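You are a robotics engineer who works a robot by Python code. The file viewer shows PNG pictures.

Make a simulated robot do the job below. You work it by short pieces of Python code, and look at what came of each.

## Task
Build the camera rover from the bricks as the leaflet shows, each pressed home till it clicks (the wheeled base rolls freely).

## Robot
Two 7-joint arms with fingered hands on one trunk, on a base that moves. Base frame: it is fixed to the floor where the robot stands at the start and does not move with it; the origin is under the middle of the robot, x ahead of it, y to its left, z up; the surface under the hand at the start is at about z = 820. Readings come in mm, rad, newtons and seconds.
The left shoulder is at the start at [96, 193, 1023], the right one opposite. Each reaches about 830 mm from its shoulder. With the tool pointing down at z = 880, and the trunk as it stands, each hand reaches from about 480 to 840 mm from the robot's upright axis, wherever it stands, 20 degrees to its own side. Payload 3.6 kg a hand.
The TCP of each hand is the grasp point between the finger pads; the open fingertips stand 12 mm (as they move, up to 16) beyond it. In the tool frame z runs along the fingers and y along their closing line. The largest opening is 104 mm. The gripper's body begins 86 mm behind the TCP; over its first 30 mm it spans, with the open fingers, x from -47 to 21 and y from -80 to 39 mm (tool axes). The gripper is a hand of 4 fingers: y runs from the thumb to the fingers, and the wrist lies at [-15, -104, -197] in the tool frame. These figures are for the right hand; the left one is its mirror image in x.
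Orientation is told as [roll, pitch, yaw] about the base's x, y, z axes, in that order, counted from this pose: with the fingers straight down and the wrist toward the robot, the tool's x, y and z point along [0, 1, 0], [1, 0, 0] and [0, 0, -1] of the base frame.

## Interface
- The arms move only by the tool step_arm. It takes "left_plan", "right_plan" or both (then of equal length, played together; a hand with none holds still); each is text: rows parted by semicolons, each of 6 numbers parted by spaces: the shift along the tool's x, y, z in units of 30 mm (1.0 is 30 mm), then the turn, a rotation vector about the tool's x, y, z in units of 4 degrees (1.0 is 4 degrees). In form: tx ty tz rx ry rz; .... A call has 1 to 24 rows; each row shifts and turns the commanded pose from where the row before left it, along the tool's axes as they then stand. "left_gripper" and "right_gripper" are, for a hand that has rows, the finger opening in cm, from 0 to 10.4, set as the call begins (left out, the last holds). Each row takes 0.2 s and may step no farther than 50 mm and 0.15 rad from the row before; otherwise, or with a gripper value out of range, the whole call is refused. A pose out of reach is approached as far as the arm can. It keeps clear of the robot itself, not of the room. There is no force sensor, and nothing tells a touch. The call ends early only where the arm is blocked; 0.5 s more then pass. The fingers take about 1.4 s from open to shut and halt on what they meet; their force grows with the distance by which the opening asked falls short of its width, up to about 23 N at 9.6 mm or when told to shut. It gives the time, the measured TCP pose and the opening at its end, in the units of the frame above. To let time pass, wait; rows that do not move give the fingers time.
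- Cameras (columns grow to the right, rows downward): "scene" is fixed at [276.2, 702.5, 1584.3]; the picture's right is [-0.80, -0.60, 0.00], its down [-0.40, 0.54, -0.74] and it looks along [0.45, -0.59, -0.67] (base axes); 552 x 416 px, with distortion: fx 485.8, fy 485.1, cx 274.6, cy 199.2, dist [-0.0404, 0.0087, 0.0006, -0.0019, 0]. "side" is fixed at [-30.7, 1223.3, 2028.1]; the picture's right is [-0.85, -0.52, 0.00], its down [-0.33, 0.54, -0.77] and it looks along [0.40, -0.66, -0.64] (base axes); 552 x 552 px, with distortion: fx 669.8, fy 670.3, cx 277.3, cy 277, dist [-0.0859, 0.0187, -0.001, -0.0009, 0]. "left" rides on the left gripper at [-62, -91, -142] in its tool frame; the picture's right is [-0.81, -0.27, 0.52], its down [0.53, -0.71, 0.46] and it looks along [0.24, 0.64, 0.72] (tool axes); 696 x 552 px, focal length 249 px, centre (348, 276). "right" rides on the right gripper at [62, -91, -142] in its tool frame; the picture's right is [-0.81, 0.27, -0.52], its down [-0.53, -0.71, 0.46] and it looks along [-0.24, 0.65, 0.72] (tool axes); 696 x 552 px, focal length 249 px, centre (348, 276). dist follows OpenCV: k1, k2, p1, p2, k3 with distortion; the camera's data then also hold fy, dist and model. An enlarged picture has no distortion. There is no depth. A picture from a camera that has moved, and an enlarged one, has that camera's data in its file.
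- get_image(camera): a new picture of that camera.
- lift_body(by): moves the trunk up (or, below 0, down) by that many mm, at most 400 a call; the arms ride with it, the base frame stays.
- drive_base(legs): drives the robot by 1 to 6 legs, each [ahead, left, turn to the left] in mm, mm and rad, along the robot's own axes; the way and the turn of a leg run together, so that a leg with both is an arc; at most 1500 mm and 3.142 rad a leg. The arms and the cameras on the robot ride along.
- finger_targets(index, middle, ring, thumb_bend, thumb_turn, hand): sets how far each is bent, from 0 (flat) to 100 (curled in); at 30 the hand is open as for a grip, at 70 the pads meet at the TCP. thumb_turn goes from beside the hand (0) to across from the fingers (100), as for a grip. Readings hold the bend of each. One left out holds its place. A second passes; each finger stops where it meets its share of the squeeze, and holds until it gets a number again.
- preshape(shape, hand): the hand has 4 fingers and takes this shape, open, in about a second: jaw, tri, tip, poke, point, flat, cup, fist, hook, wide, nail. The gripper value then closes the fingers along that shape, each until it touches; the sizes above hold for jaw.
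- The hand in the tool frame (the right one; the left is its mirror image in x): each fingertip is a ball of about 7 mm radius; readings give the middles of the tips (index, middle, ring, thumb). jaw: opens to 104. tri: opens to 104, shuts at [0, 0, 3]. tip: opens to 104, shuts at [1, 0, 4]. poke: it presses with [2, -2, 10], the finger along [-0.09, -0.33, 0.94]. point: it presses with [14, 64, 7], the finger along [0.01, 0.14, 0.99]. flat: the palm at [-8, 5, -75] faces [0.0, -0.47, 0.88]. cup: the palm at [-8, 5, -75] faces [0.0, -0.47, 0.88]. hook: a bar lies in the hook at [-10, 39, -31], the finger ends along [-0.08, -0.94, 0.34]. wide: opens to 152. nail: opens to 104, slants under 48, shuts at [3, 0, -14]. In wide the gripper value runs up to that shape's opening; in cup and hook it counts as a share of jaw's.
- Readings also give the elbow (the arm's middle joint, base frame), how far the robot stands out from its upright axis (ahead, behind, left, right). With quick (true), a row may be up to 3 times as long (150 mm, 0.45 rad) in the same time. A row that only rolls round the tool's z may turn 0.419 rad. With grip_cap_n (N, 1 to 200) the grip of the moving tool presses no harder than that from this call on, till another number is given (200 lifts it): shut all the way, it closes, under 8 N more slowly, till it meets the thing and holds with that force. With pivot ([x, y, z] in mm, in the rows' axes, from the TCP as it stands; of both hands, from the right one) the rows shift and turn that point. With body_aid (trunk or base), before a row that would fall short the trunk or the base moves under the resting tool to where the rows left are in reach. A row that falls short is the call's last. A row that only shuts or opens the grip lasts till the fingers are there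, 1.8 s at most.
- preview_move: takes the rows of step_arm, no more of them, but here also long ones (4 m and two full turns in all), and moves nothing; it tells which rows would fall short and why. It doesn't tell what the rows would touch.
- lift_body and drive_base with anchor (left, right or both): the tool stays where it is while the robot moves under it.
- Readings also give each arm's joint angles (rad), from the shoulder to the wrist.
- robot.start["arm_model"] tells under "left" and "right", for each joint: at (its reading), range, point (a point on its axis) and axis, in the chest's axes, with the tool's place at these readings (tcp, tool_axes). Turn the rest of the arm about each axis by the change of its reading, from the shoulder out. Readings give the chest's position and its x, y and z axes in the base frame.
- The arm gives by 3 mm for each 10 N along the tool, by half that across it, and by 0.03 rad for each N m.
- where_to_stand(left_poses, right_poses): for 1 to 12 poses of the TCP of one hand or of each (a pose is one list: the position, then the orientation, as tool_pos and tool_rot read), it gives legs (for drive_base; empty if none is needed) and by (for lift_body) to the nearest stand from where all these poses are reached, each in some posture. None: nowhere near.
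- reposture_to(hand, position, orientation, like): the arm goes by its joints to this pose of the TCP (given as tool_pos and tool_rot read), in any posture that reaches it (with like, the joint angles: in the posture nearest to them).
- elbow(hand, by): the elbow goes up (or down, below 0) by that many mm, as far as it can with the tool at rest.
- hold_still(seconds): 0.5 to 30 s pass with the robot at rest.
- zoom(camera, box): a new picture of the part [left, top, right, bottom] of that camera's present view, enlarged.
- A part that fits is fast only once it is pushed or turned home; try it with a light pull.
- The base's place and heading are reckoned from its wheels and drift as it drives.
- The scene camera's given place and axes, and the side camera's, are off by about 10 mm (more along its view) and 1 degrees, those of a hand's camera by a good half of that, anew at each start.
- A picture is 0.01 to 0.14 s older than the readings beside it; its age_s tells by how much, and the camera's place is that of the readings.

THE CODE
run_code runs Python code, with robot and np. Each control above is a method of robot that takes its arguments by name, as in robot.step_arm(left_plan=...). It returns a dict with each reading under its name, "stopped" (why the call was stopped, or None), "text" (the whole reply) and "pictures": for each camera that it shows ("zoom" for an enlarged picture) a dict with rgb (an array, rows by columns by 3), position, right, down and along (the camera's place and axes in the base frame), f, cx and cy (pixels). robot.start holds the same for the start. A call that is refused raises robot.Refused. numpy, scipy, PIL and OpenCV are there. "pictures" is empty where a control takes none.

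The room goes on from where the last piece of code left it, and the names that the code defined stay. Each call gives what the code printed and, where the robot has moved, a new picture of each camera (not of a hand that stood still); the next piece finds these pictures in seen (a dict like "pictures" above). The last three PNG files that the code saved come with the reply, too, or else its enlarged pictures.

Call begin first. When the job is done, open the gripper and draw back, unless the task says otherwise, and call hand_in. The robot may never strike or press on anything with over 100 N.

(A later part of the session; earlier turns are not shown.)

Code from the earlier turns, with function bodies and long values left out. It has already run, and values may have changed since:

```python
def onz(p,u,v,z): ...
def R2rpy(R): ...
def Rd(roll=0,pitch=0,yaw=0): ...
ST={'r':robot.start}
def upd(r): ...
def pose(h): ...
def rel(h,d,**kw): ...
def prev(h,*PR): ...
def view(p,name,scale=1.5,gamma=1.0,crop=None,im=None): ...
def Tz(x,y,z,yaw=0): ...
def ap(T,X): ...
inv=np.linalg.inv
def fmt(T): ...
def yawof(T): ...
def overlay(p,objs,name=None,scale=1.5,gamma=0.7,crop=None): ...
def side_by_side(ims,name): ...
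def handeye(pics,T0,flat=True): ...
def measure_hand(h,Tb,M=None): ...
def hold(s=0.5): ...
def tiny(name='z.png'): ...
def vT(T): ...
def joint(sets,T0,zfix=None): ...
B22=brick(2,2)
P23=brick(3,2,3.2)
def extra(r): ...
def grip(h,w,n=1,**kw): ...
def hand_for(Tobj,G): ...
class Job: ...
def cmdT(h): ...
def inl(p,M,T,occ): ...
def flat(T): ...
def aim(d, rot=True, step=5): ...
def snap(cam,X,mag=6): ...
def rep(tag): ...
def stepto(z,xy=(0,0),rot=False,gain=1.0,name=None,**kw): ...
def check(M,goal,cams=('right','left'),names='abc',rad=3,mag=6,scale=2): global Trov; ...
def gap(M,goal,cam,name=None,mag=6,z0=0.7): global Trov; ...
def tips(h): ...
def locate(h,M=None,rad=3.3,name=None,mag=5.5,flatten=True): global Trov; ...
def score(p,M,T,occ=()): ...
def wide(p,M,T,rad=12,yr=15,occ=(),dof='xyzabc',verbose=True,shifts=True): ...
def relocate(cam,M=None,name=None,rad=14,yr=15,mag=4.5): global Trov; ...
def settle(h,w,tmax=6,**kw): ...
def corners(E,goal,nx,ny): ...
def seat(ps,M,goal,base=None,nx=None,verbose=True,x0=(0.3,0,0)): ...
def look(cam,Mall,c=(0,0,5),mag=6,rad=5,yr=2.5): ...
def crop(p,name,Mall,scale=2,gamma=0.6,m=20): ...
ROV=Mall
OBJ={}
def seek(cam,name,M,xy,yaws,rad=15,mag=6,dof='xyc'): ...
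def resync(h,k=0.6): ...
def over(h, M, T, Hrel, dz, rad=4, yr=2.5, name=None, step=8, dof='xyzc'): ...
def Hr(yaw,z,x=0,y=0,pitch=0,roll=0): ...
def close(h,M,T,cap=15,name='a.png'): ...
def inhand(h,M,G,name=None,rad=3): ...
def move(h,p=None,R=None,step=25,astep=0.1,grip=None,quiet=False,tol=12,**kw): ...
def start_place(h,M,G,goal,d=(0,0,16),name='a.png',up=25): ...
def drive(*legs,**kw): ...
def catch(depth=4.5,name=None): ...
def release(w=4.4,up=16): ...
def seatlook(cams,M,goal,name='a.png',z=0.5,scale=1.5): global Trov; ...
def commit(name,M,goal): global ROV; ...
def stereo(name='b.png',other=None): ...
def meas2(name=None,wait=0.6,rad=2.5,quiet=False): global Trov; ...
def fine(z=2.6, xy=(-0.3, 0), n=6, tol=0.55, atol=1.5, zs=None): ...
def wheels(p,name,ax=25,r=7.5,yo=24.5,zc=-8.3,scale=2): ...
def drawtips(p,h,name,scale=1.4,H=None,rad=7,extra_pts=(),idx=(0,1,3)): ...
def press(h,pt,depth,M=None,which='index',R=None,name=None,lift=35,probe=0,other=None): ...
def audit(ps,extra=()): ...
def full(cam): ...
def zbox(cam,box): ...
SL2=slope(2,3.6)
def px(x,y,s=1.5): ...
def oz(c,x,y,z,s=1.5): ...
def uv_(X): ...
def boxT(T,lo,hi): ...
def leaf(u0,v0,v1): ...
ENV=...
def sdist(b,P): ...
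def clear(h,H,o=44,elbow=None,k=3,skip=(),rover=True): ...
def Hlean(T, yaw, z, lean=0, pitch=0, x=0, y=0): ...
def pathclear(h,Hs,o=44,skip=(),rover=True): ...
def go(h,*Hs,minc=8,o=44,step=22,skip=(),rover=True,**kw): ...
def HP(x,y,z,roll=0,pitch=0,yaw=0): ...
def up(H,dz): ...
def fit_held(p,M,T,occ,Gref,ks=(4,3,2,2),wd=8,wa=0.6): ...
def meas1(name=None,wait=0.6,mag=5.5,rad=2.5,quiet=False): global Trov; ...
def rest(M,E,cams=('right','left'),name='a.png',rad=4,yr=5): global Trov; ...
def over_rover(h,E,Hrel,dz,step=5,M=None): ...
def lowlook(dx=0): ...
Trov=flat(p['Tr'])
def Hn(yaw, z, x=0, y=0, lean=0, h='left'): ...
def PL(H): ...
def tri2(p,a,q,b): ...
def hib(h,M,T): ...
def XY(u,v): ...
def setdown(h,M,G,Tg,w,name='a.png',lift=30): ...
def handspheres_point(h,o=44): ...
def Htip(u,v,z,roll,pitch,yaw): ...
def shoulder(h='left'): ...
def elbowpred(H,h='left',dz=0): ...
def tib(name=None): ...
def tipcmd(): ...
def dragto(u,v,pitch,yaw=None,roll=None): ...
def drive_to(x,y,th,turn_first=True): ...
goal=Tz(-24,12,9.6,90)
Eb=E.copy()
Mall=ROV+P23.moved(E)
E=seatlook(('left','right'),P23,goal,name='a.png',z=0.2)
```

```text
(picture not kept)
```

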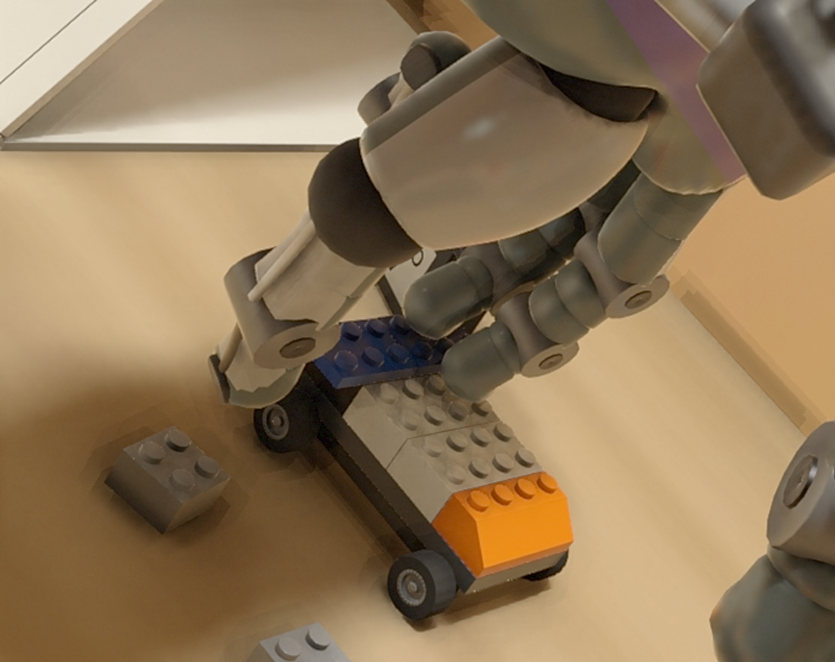

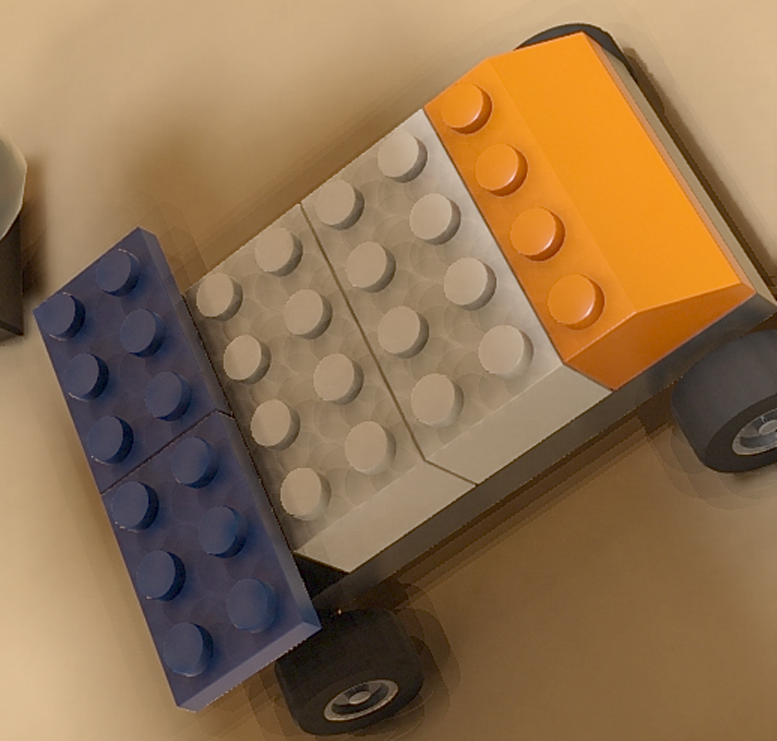

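```python
tiny()
commit('blue1',P23,goal)
Trov_ref=Trov.copy()
go('right',HP(590,-190,1000,0,-5,5),HP(620,-260,1010,0,0,-5))
go('left',up(cmdT('left'),50),HP(690,120,990,0,0,-10),HP(660,190,1000,0,0,-10))
upd(robot.preshape(shape='tip',hand='left')); upd(robot.preshape(shape='tip',hand='right')); hold(0.6)
settle('left',3.0,grip_cap_n=200); settle('right',3.0,grip_cap_n=200)
drive_to(-15,-70,-0.10)
print(pose('left')[0],pose('right')[0])
```

```text
right at [ 622.5 -261.  1009.7] path min (70.2, 'gstrut', 'i3') now [(67.4, 'gstrut', 'i3'), (77.4, 'gleaf', 'itip')] q [ 2.3  1.1 -1.   2.1  1.4 -1.7  0.9]
left at [ 660.1  189.2 1000.5] path min (39.4, 'rover', 'itip') now [(99.0, 'table', 'itip'), (115.5, 'fixture', 'itip')] q [ 2.5  1.1 -1.3  2.1  1.4 -1.6  0.9]
opening 27.8 tips [[-1.3, 22.1, 4.5], [0.1, -23.4, 3.0]]
opening 29.1 tips [[-0.1, 22.3, 3.6], [-0.1, -23.5, 2.6]]
[] [-12.1, -66.9, -0.101]
[ 501.7  103.6 1000.6] [ 461.5 -344.6 1008.6]
at 978 s; pictures: scene, right, left, side, z.png
```

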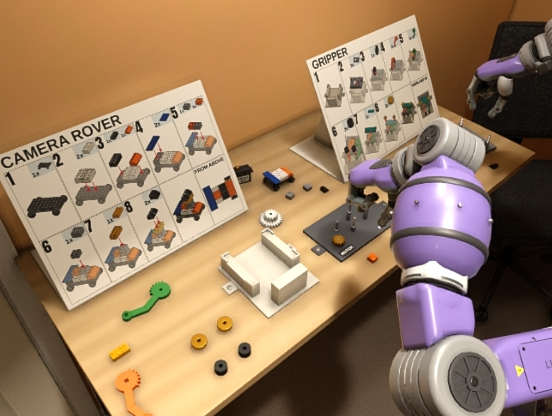

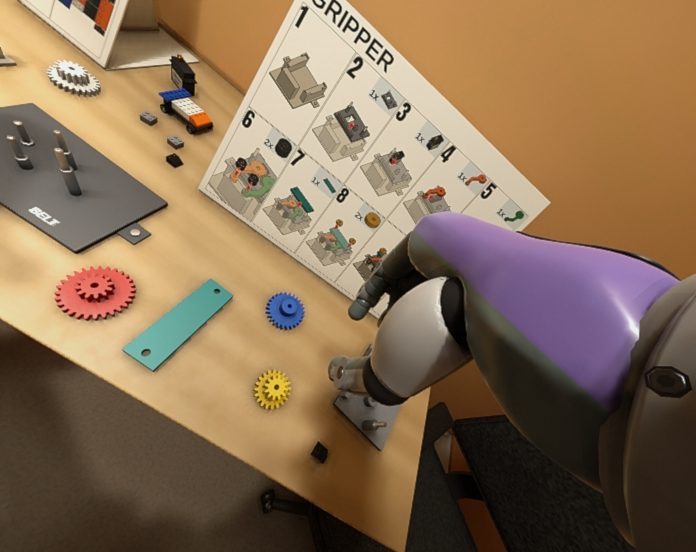

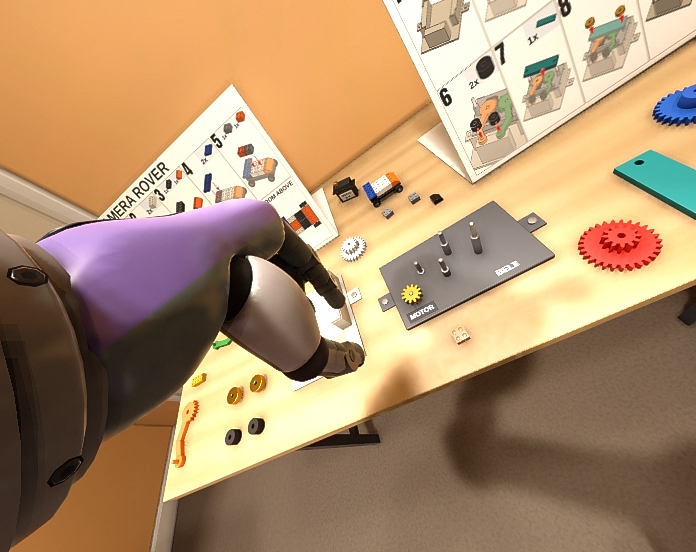

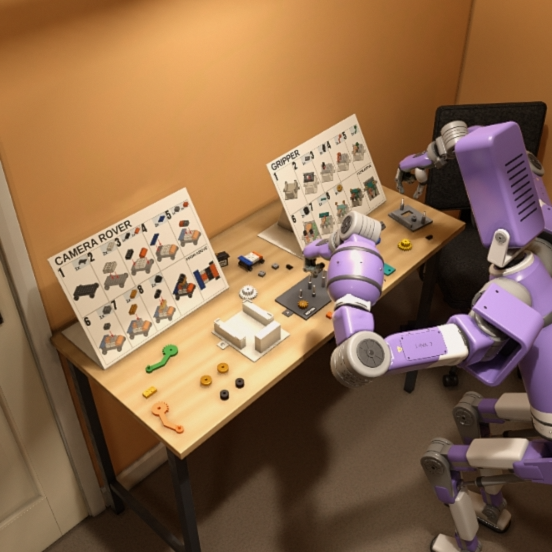

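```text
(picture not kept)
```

```python
p=full('right')
X=onz(p,319,452,825); print(X.round(),uv_(X).round())
for nm,(a,b,z) in dict(ygear=(272,388,830),bgear=(285,310,830),plate1=(381,449,824),plate2=(333,402,824),peg=(363,425,850),corner=(405,551,820)).items(): print(nm,uv_(onz(p,a,b,z)).round())
ims=[seek('right','bslope2',SL2,X[:2],np.arange(-180,180,7.5),rad=10), seek('left','orange',B22,OBJ['orange'][:2,3],np.arange(-18,0,2.5),rad=10)]
side_by_side(ims,'a.png')
q=snap('right',X,3); view(q,'b.png',1.3,0.7)
```

```text
[ 395. -429.  825.] [ 467. -350.  825.]
ygear [ 497. -262.  830.]
bgear [ 589. -221.  830.]
plate1 [ 506. -434.  824.]
plate2 [ 523. -343.  824.]
peg [ 511. -381.  850.]
corner [ 426. -503.  820.]
bslope2 xyz 398.35 -423.40 820.00 rpy 0.00 0.00 159.48 score 0.29
orange xyz 504.87 38.56 820.00 rpy 0.00 0.00 -9.43 score 0.84
at 978 s; pictures: a.png, b.png
```

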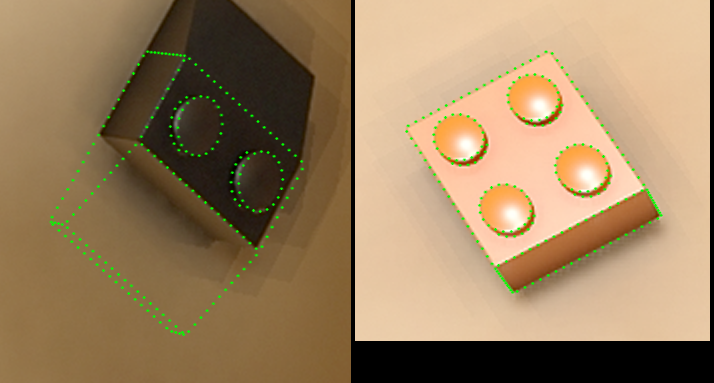

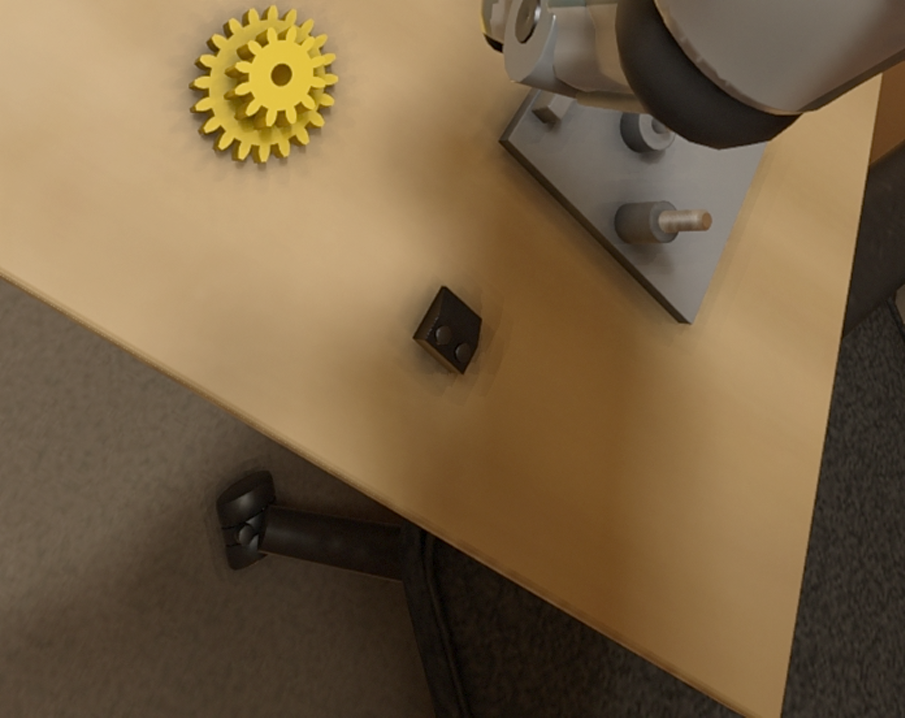

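```python
im=seek('right','bslope2',SL2,X[:2]+[2,0],np.arange(-35,-5,2.5),rad=10); side_by_side([im],'a.png')
ENV['plate']=(ENV['pegs'][0],np.array([502,-445,820.]),np.array([620,-335,868.]))
ENV['ygear']=(ENV['pegs'][0],np.array([475,-285,820.]),np.array([520,-240,845.]))
T=OBJ['bslope2']
for lean in (0,-10,10):
    Hrel=Hlean(np.eye(4),90,12,lean,x=-2.5); H=T@Hrel; E,d=elbowpred(H,'right')
    print(lean,np.degrees(R2rpy(H[:3,:3])).round(),'W',ap(H,[-15,-104,-197]).round(),'E',E.round(),'d %.0f'%d,clear('right',H,30,E,3))
Hrel=Hlean(np.eye(4),90,12,-8,x=-2.5); H=T@Hrel
prev('right',(up(H,120)[:3,3],H[:3,:3]),(H[:3,3],H[:3,:3]))
```

```text
bslope2 xyz 405.80 -425.86 820.00 rpy 0.00 0.00 -20.18 score 0.55
0 [ 0.  0. 70.] W [ 382. -528. 1029.] E [  97. -578. 1029.] d 411 [(-1.0, 'plate', 'm6'), (18.0, 'table', 't2'), (19.4, 'ygear', 'i2')]
-10 [-10.  -0.  70.] W [ 349. -516. 1029.] E [  67. -580. 1029.] d 378 [(6.0, 'plate', 'm6'), (17.7, 'table', 't2'), (18.7, 'ygear', 'i2')]
10 [10.  0. 70.] W [ 414. -540. 1023.] E [ 127. -573. 1026.] d 444 [(-6.4, 'plate', 'm6'), (17.7, 'table', 't2'), (20.0, 'ygear', 'i2')]
every row is in reach
right fingertips at the last pose, as now bent (base frame): [[412.0, -404.0, 829.0], [405.0, -429.0, 880.0], [418.0, -437.0, 890.0], [397.0, -446.0, 830.0]]
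at 978 s; pictures: scene, side, a.png
```

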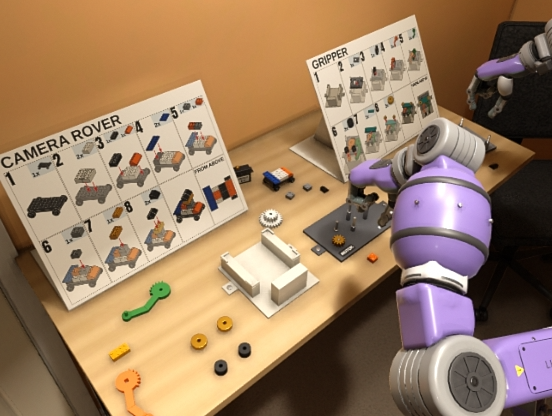

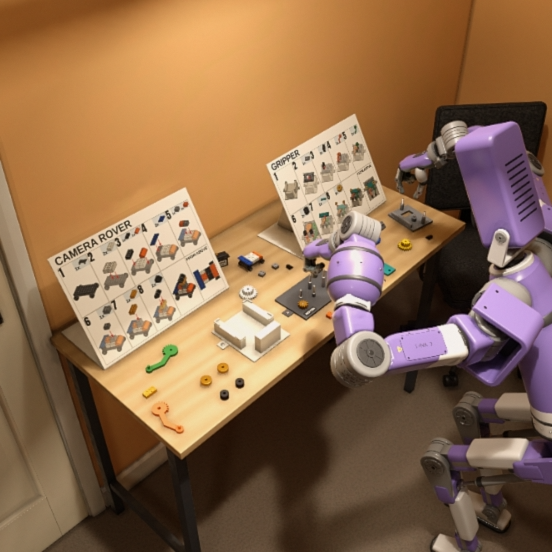

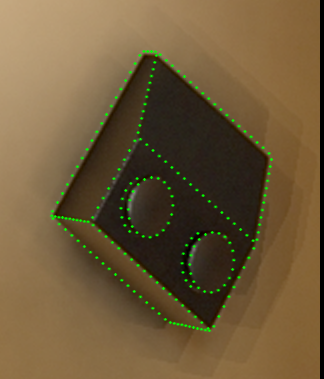

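```python
B=onz(q,637/1.3,222/1.3,824); print('peg base',uv_(B).round())
for z in (850,860,870): print(z,uv_(onz(q,703/1.3,221/1.3,z)).round())
print('2nd',uv_(onz(q,640/1.3,132/1.3,824)).round(),'corner',uv_(onz(q,502/1.3,140/1.3,824)).round(),'post',uv_(onz(q,543/1.3,115/1.3,824)).round())
s=snap('side',[*XY(540,-370),835],6); view(s,'a.png',1.5,0.7)
s=snap('scene',[*XY(540,-370),835],5); view(s,'b.png',1.5,0.7)
```

```text
peg base [ 523. -404.  824.]
850 [ 526. -412.  850.]
860 [ 523. -405.  860.]
870 [ 519. -398.  870.]
2nd [ 550. -395.  824.] corner [ 521. -345.  824.] post [ 536. -356.  824.]
at 978 s; pictures: a.png, b.png
```

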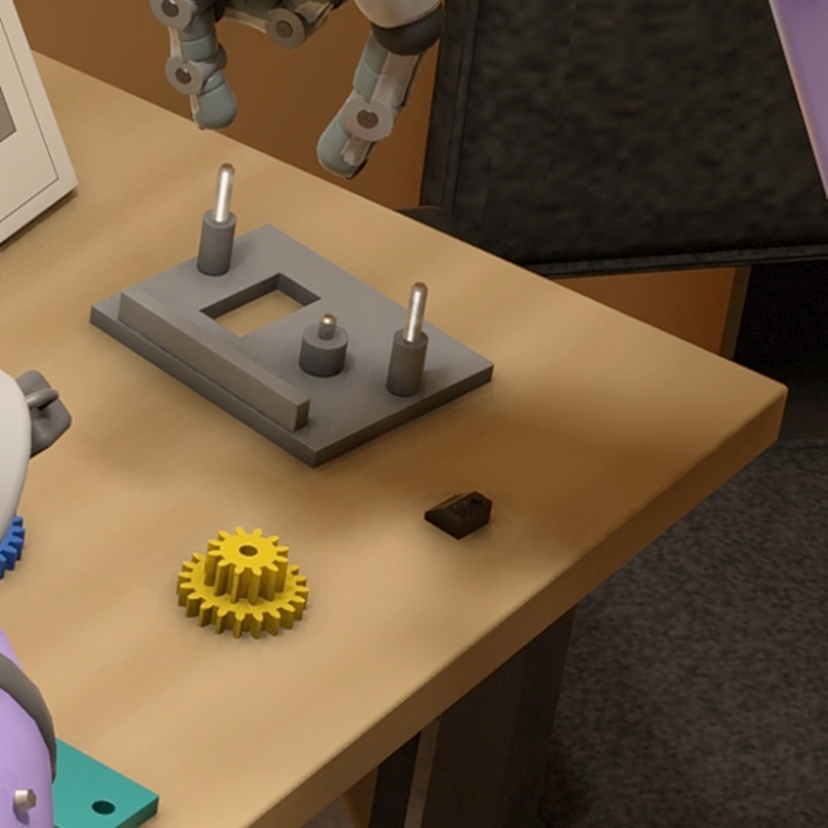

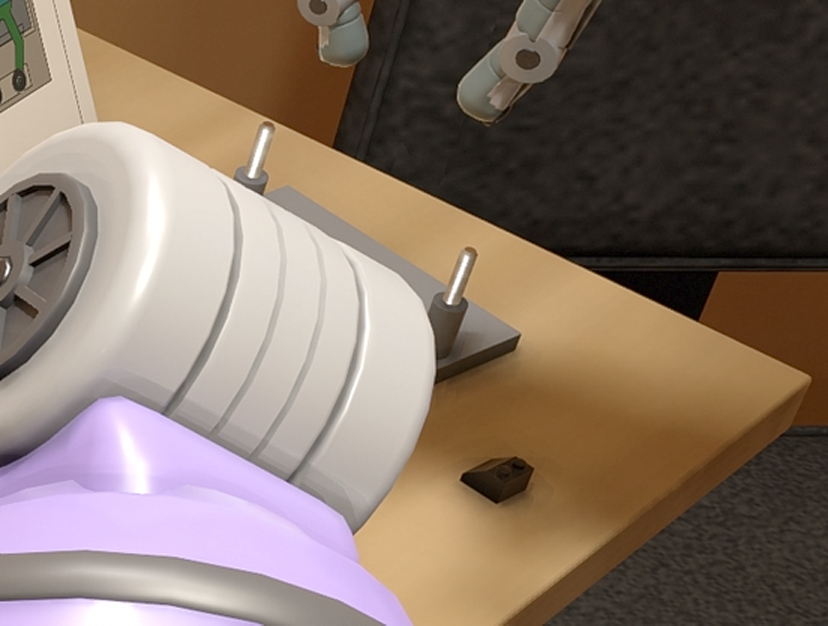

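```python
tiny()
ENV['plate']=(ENV['pegs'][0],np.array([504,-440,820.]),np.array([640,-340,838.]))
ENV['peg']=(ENV['pegs'][0],np.array([515,-412,820.]),np.array([531,-396,864.]))
T=OBJ['bslope2']; Hrel=Hlean(np.eye(4),90,12.2,-4,x=-2.5); Hp=T@Hrel
print(clear('right',Hp,30,None,4))
go('right',HP(430,-400,960,-2,0,35),up(Hp,90),up(Hp,35),o=30)
T=over('right',SL2,T,Hrel,14,rad=8,yr=5,dof='xyc',name='a.png')
```

```text
[(18.1, 'table', 't2'), (19.1, 'ygear', 'i2'), (24.6, 'plate', 'itip'), (39.9, 'peg', 't3')]
right at [ 403.7 -426.4  867.7] path min (34.1, 'plate', 'itip') now [(33.3, 'plate', 'itip'), (36.3, 'ygear', 'itip')] q [ 1.8  1.5 -1.   1.9  2.1 -1.3 -1. ]
brick xyz 409.93 -426.03 820.00 rpy 0.00 0.00 -20.66 score 0.70 hand in brick [-4.8  0.3 49.4]
at 984 s; pictures: scene, right, side, z.png, a.png
```

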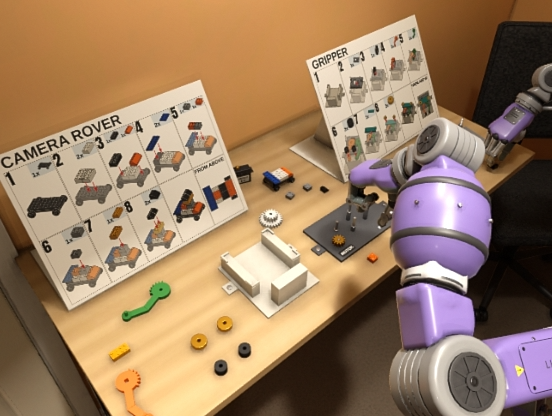

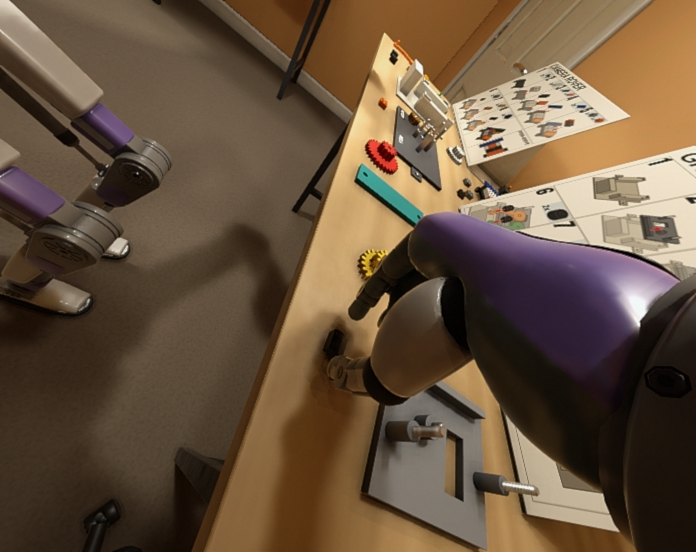

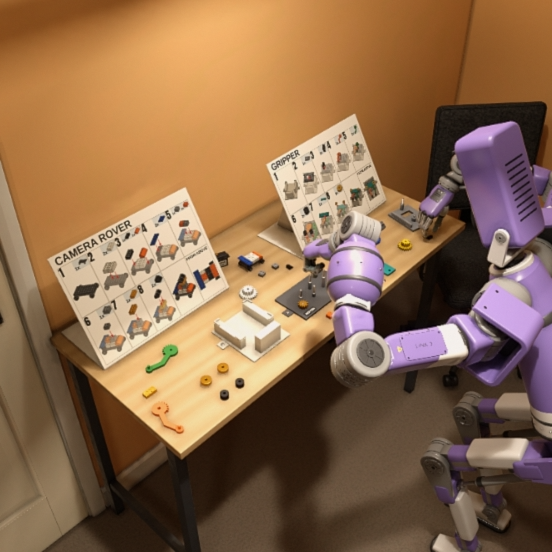

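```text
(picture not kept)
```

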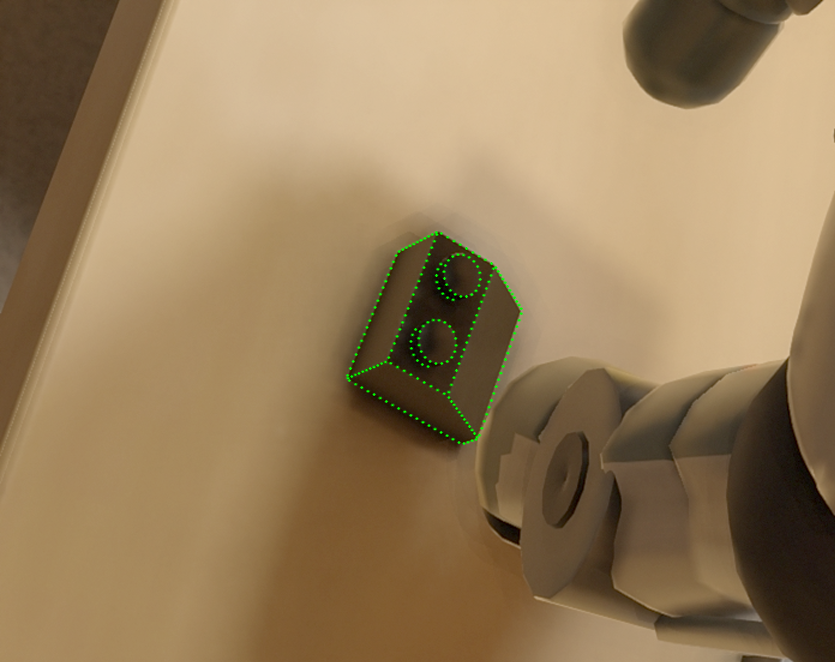

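```python
tiny()
T=over('right',SL2,T,Hrel,5,rad=4,step=5)
T=over('right',SL2,T,Hrel,0.8,rad=3,step=3)
T,p=hib('right',SL2,T); print(Hrel[:3,3].round(1))
rel('right',[0,0,-1.1],quiet=True); T,p=hib('right',SL2,T); overlay(p,[(SL2,T)],'a.png',1.2,0.5)
```

```text
brick xyz 407.86 -426.06 817.77 rpy 0.00 0.00 -20.75 score 0.61 hand in brick [-2.2  0.3 25.2]
brick xyz 407.79 -425.71 818.28 rpy 0.00 0.00 -20.86 score 0.61 hand in brick [-2.9 -0.9 17.9]
hand in brick [-3.15  0.78 13.44] brick xyz 407.77 -425.94 818.60 rpy 0.00 0.00 -20.92 sc 0.58 cmd [ 405.1 -426.   831.3] pose [ 405.4 -425.2  832.6]
[-2.7  0.  12.2]
hand in brick [-3.16  0.94 13.28] brick xyz 407.90 -425.91 818.60 rpy 0.00 0.00 -20.97 sc 0.55 cmd [ 405.1 -426.   830.2] pose [ 405.5 -425.   832.4]
at 989 s; pictures: scene, right, side, z.png, a.png
```

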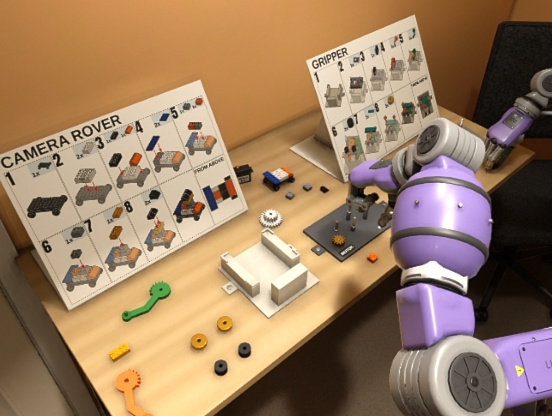

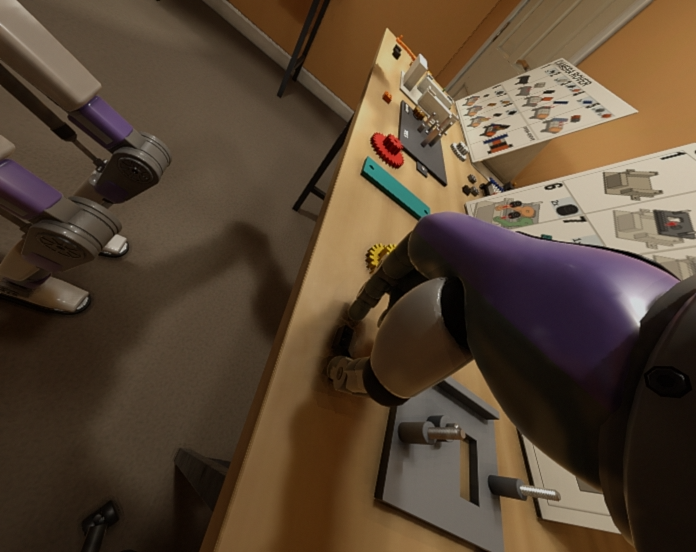

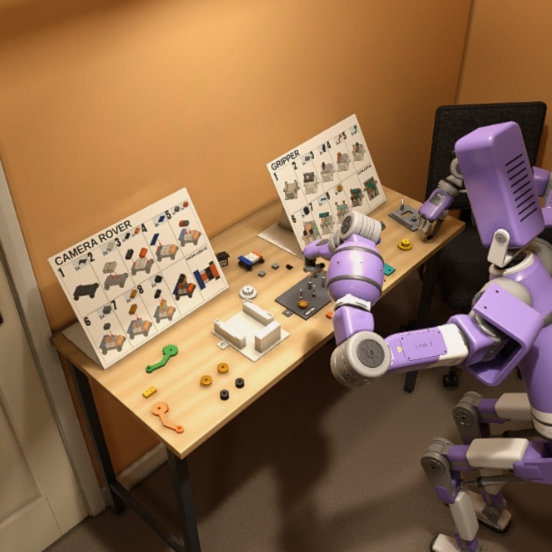

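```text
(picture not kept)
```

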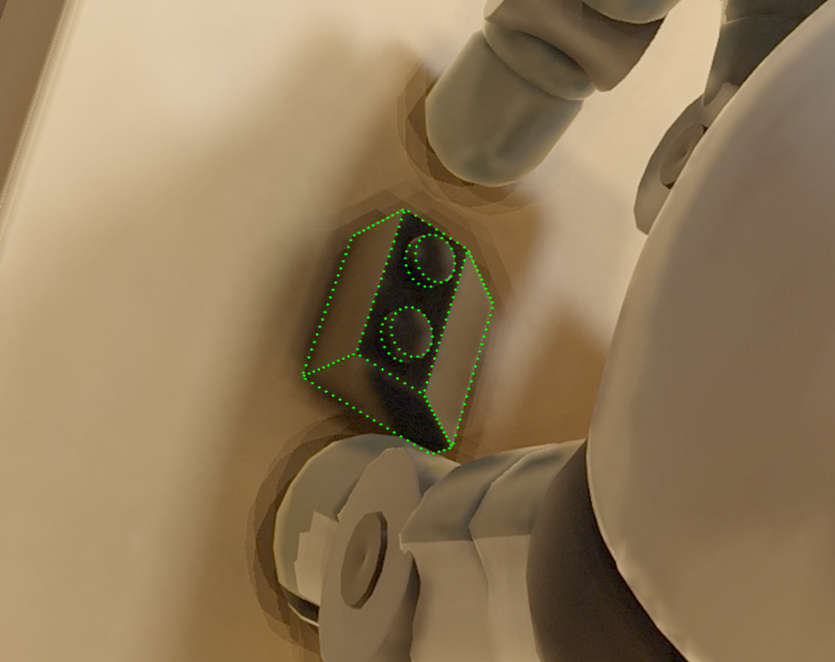

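```python
tiny()
rel('right',[0,0,1.5],quiet=True); hold(0.5)
Gs=close('right',SL2,T,cap=7.5,name='a.png')
rel('right',[3,0,9],step=4.5,quiet=True); Gs=inhand('right',SL2,Gs,'b.png')
```

```text
opening 9.5 tips [[0.9, 11.7, 3.7], [-0.2, -12.9, 3.3]]
in hand xyz -1.81 0.77 13.78 rpy -179.96 -4.08 178.26 score 0.47
in hand xyz -1.44 0.78 13.86 rpy 178.99 -4.86 179.13 score 0.52 open 10.0
at 994 s; pictures: scene, right, side, z.png, a.png, b.png
```

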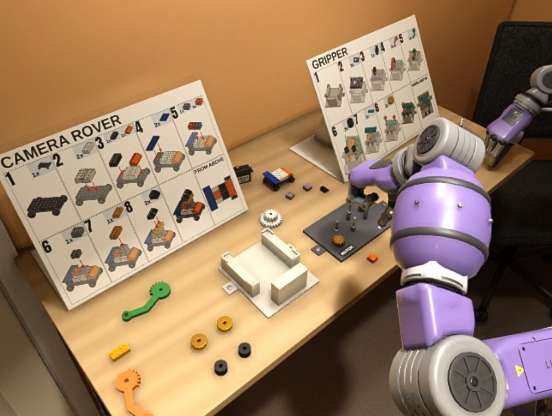

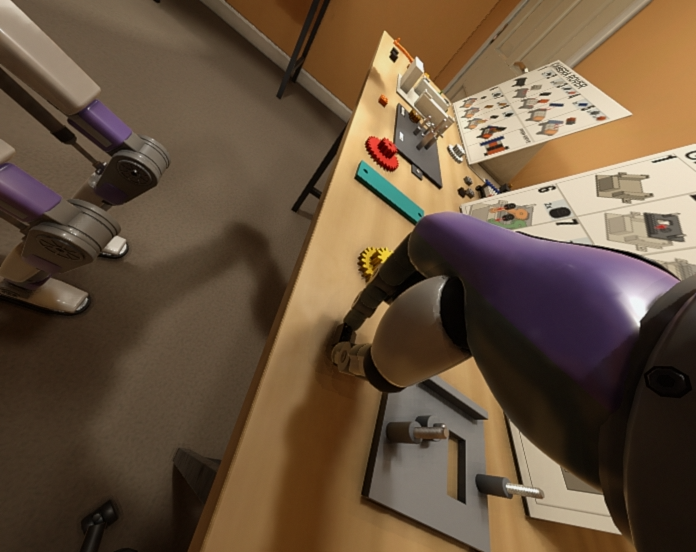

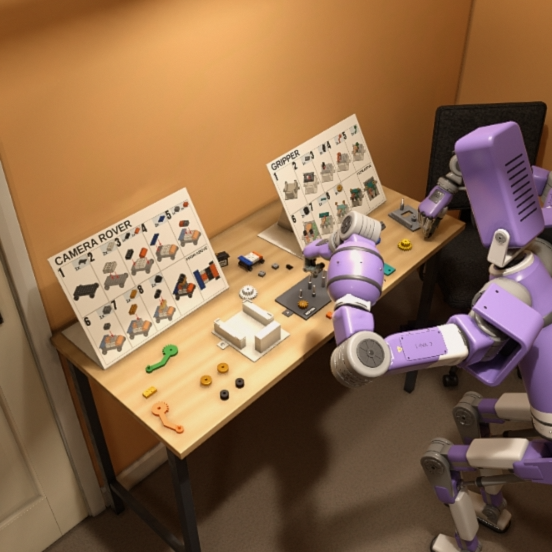

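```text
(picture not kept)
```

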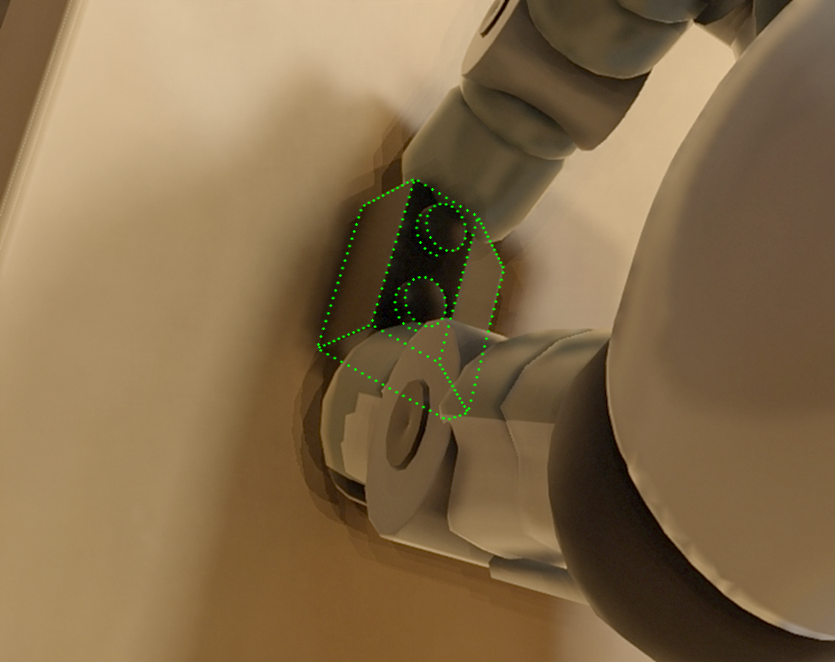

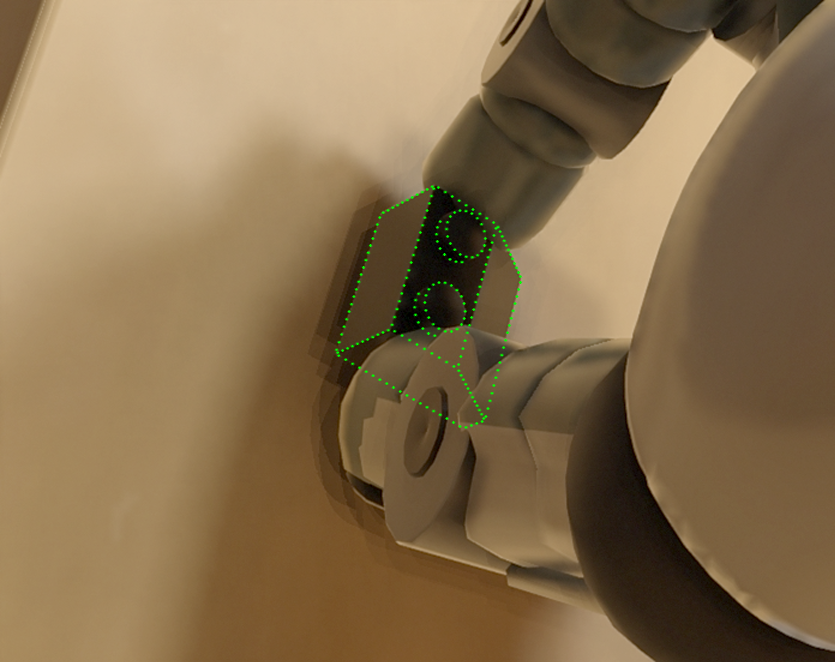

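```python
tiny()
go('right',up(cmdT('right'),60),HP(450,-350,930,-3,0,35),HP(490,-290,950,-3,0,0),o=16)
Gs=inhand('right',SL2,Gs)
T=OBJ['orange']; Hrel=Hlean(np.eye(4),0,13.2,0); Hp=T@Hrel
print(clear('left',Hp,30,None,4))
go('left',up(Hp,100),up(Hp,35),o=30)
T=over('left',B22,T,Hrel,12,rad=8,yr=5)
T=over('left',B22,T,Hrel,4,rad=3,step=4)
T=over('left',B22,T,Hrel,0.6,rad=3,step=4)
T,p=hib('left',B22,T); overlay(p,[(B22,T)],'a.png',1.2,0.6)
```

```text
right at [ 490.2 -289.1  949.3] path min (18.0, 'plate', 'itip') now [(99.0, 'table', 'itip'), (102.7, 'ygear', 'ttip')] q [ 2.2  0.9 -1.1  2.1  1.2 -1.7  1. ]
in hand xyz -1.29 1.76 15.42 rpy -178.56 -6.11 -177.76 score 0.52 open 8.9
[(6.8, 'board', 'itip'), (19.0, 'pegs', 'i3'), (19.2, 'table', 't2'), (78.4, 'fixture', 'm2')]
left at [506.   41.  867.6] path min (25.6, 'pegs', 'i2') now [(24.9, 'pegs', 'i2'), (33.6, 'board', 'itip')] q [ 2.2  1.  -1.4  2.3  1.1 -1.4  1.2]
brick xyz 505.06 38.99 817.83 rpy 0.00 0.00 -9.31 score 0.79 hand in brick [ 0.5 -0.4 49.1]
brick xyz 504.49 38.62 818.05 rpy 0.00 0.00 -9.21 score 0.71 hand in brick [-0.3 -1.2 25.5]
brick xyz 504.79 38.35 819.91 rpy 0.00 0.00 -9.25 score 0.79 hand in brick [-0.   1.1 16.6]
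hand in brick [-0.04 -0.34 14.63] brick xyz 505.57 38.57 820.51 rpy 0.00 0.00 -9.31 sc 0.77 cmd [505.4  40.2 832.8] pose [505.6  40.2 832.9]
at 1007 s; pictures: scene, right, left, side, z.png, a.png
```

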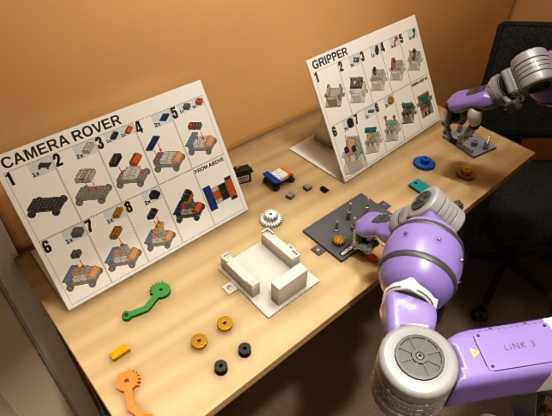

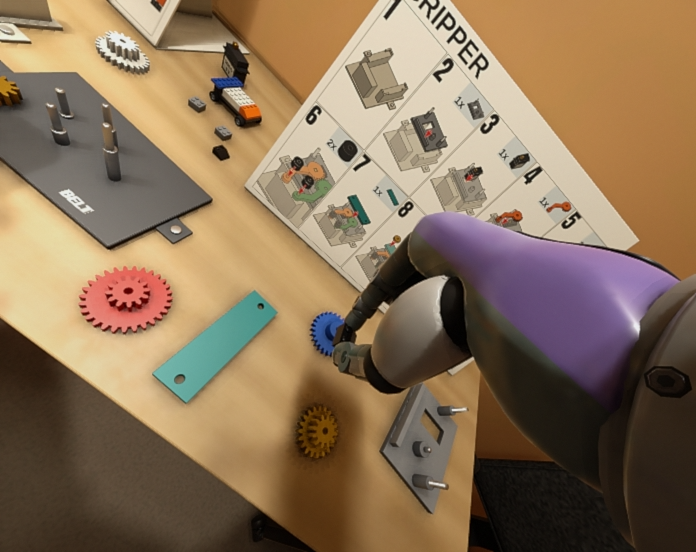

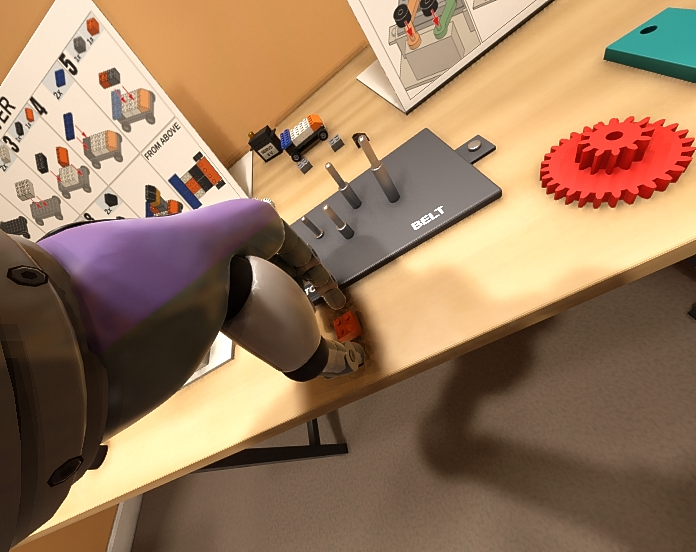

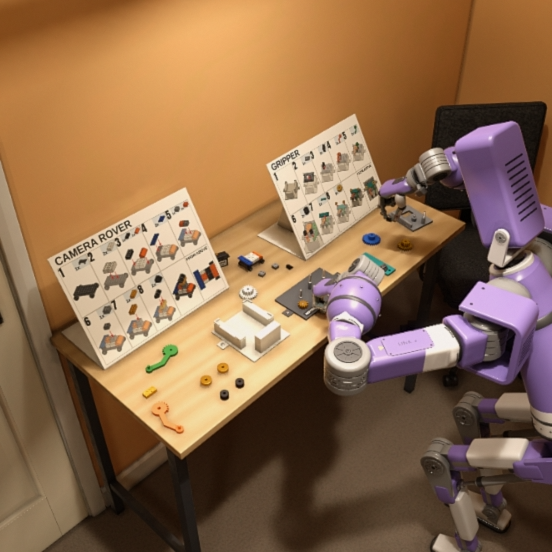

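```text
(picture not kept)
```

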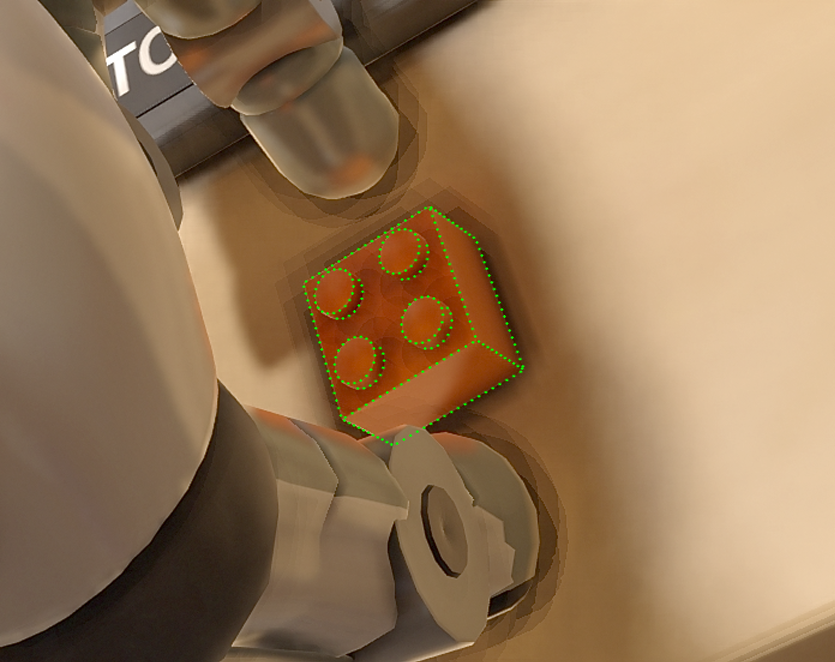

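```python
tiny()
rel('left',[0.6,0.4,-0.75],quiet=True); T,p=hib('left',B22,T)
G=close('left',B22,T,cap=10,name='a.png')
rel('left',[0,0,10],step=5,quiet=True); G=inhand('left',B22,G)
Gs=inhand('right',SL2,Gs,'b.png')
```

```text
hand in brick [ 0.69  0.43 13.64] brick xyz 505.93 39.06 818.27 rpy 0.00 0.00 -9.20 sc 0.77 cmd [506.   40.6 832.1] pose [506.6  41.  832.5]
opening 9.3 tips [[-0.5, 12.9, 3.6], [0.5, -12.0, 3.0]]
in hand xyz -0.49 1.09 13.77 rpy -179.93 -1.27 91.36 score 0.55
in hand xyz -0.36 1.39 14.18 rpy 179.96 -1.47 91.36 score 0.61 open 9.3
in hand xyz -1.50 1.11 15.13 rpy 179.38 -5.69 -176.44 score 0.50 open 7.5
at 1012 s; pictures: scene, left, side, z.png, a.png, b.png
```

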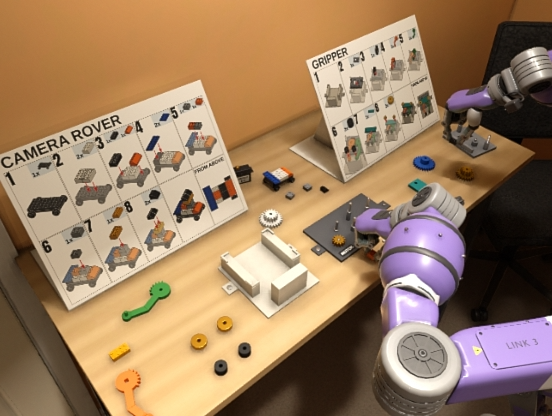

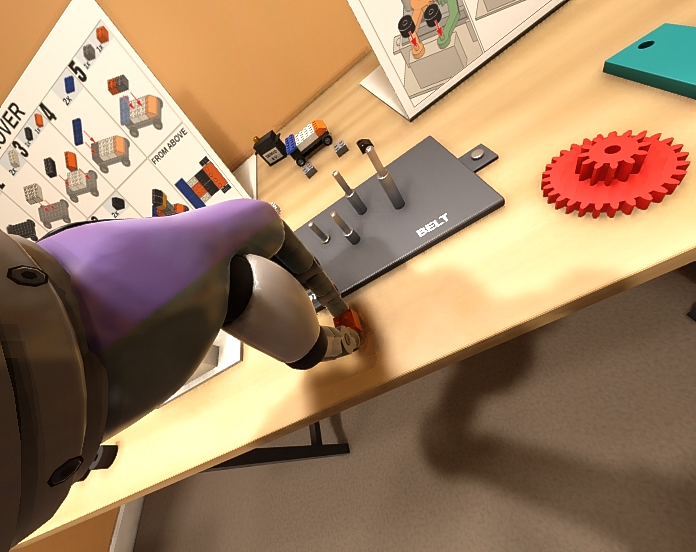

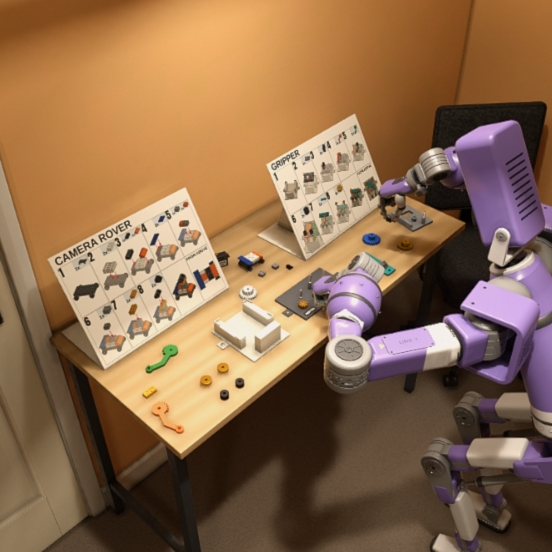

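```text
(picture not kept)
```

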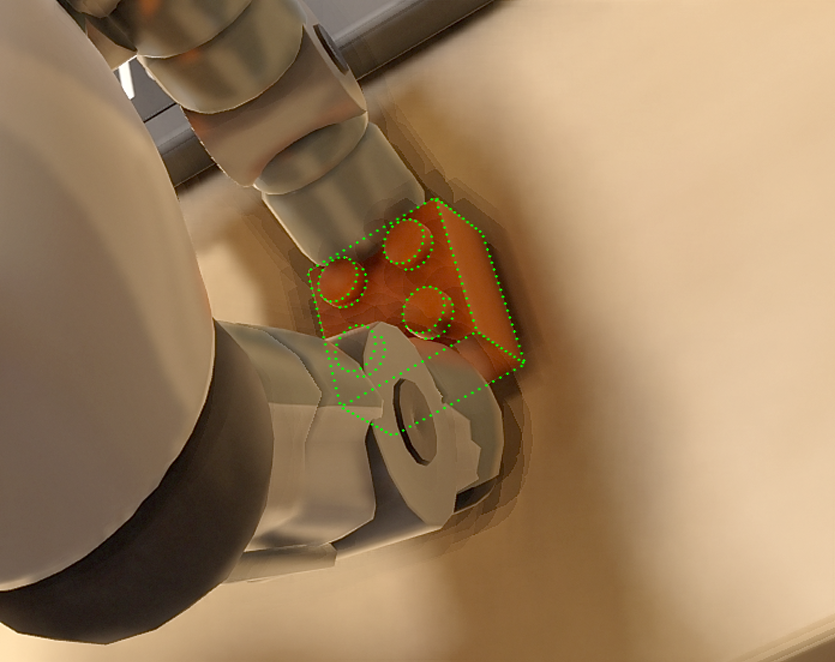

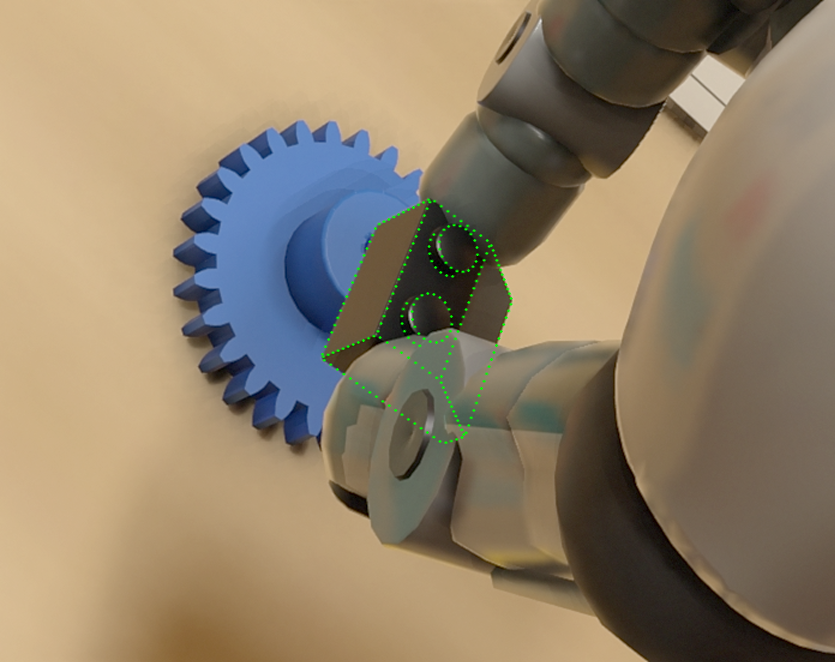

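```python
tiny()
go('left',up(cmdT('left'),90),HP(520,190,940,0,0,-10),o=16,step=30)
go('right',HP(480,-225,925,-3,0,0),o=16,step=30)
drive_to(145,20,-0.10)
Gs=inhand('right',SL2,Gs)
Tg=Tz(*XY(690,110),820,-92); H=Tg@inv(Gs); print(np.degrees(R2rpy(H[:3,:3])).round(1),clear('right',H,30,None,4))
go('right',up(H,85),up(H,25),o=16)
OBJ['bslope2']=setdown('right',SL2,Gs,Tg,2.8,lift=35)
G=inhand('left',B22,G,'b.png')
```

```text
left at [520.2 190.5 940.7] path min (20.5, 'board', 'itip') now [(63.7, 'fixture', 'itip'), (99.0, 'table', 'itip')] q [ 2.3  1.4 -1.3  2.1  1.4 -1.4  0.7]
right at [ 479.7 -224.7  926.2] path min (99.0, 'table', 'itip') now [(99.0, 'table', 'itip'), (122.7, 'ygear', 'ttip')] q [ 2.2  0.8 -1.2  2.2  1.1 -1.7  1.2]
[] [145.2, 22.9, -0.102]
in hand xyz -2.52 1.62 15.73 rpy 178.87 -4.31 179.85 score 0.44 open 8.4
[-4.3 -1.1 -2.2] [(14.3, 'board', 'ttip'), (14.9, 'pegs', 't4'), (20.8, 'table', 't2'), (42.3, 'gear', 'i2')]
right at [696.2 -15.6 860.4] path min (30.3, 'pegs', 't3') now [(30.1, 'pegs', 't3'), (34.3, 'board', 'ttip')] q [ 2.1  0.3 -1.4  1.9  0.9 -1.7  1.3]
in hand xyz -2.03 0.94 14.43 rpy 178.89 -4.21 -179.97 score 0.52 open 8.4
piece z 822.2
lag 0.4 z 821.4; lag 1.0 z 820.8; opening 26.9 tips [[0.7, 21.3, 3.8], [-0.4, -21.8, 2.5]]
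xyz 698.26 -14.61 820.00 rpy 0.00 0.00 -94.61 sc 0.50
in hand xyz -1.17 1.44 14.39 rpy 179.18 -1.20 89.97 score 0.61 open 9.3
at 1032 s; pictures: scene, right, left, side, z.png, a.png, b.png
```

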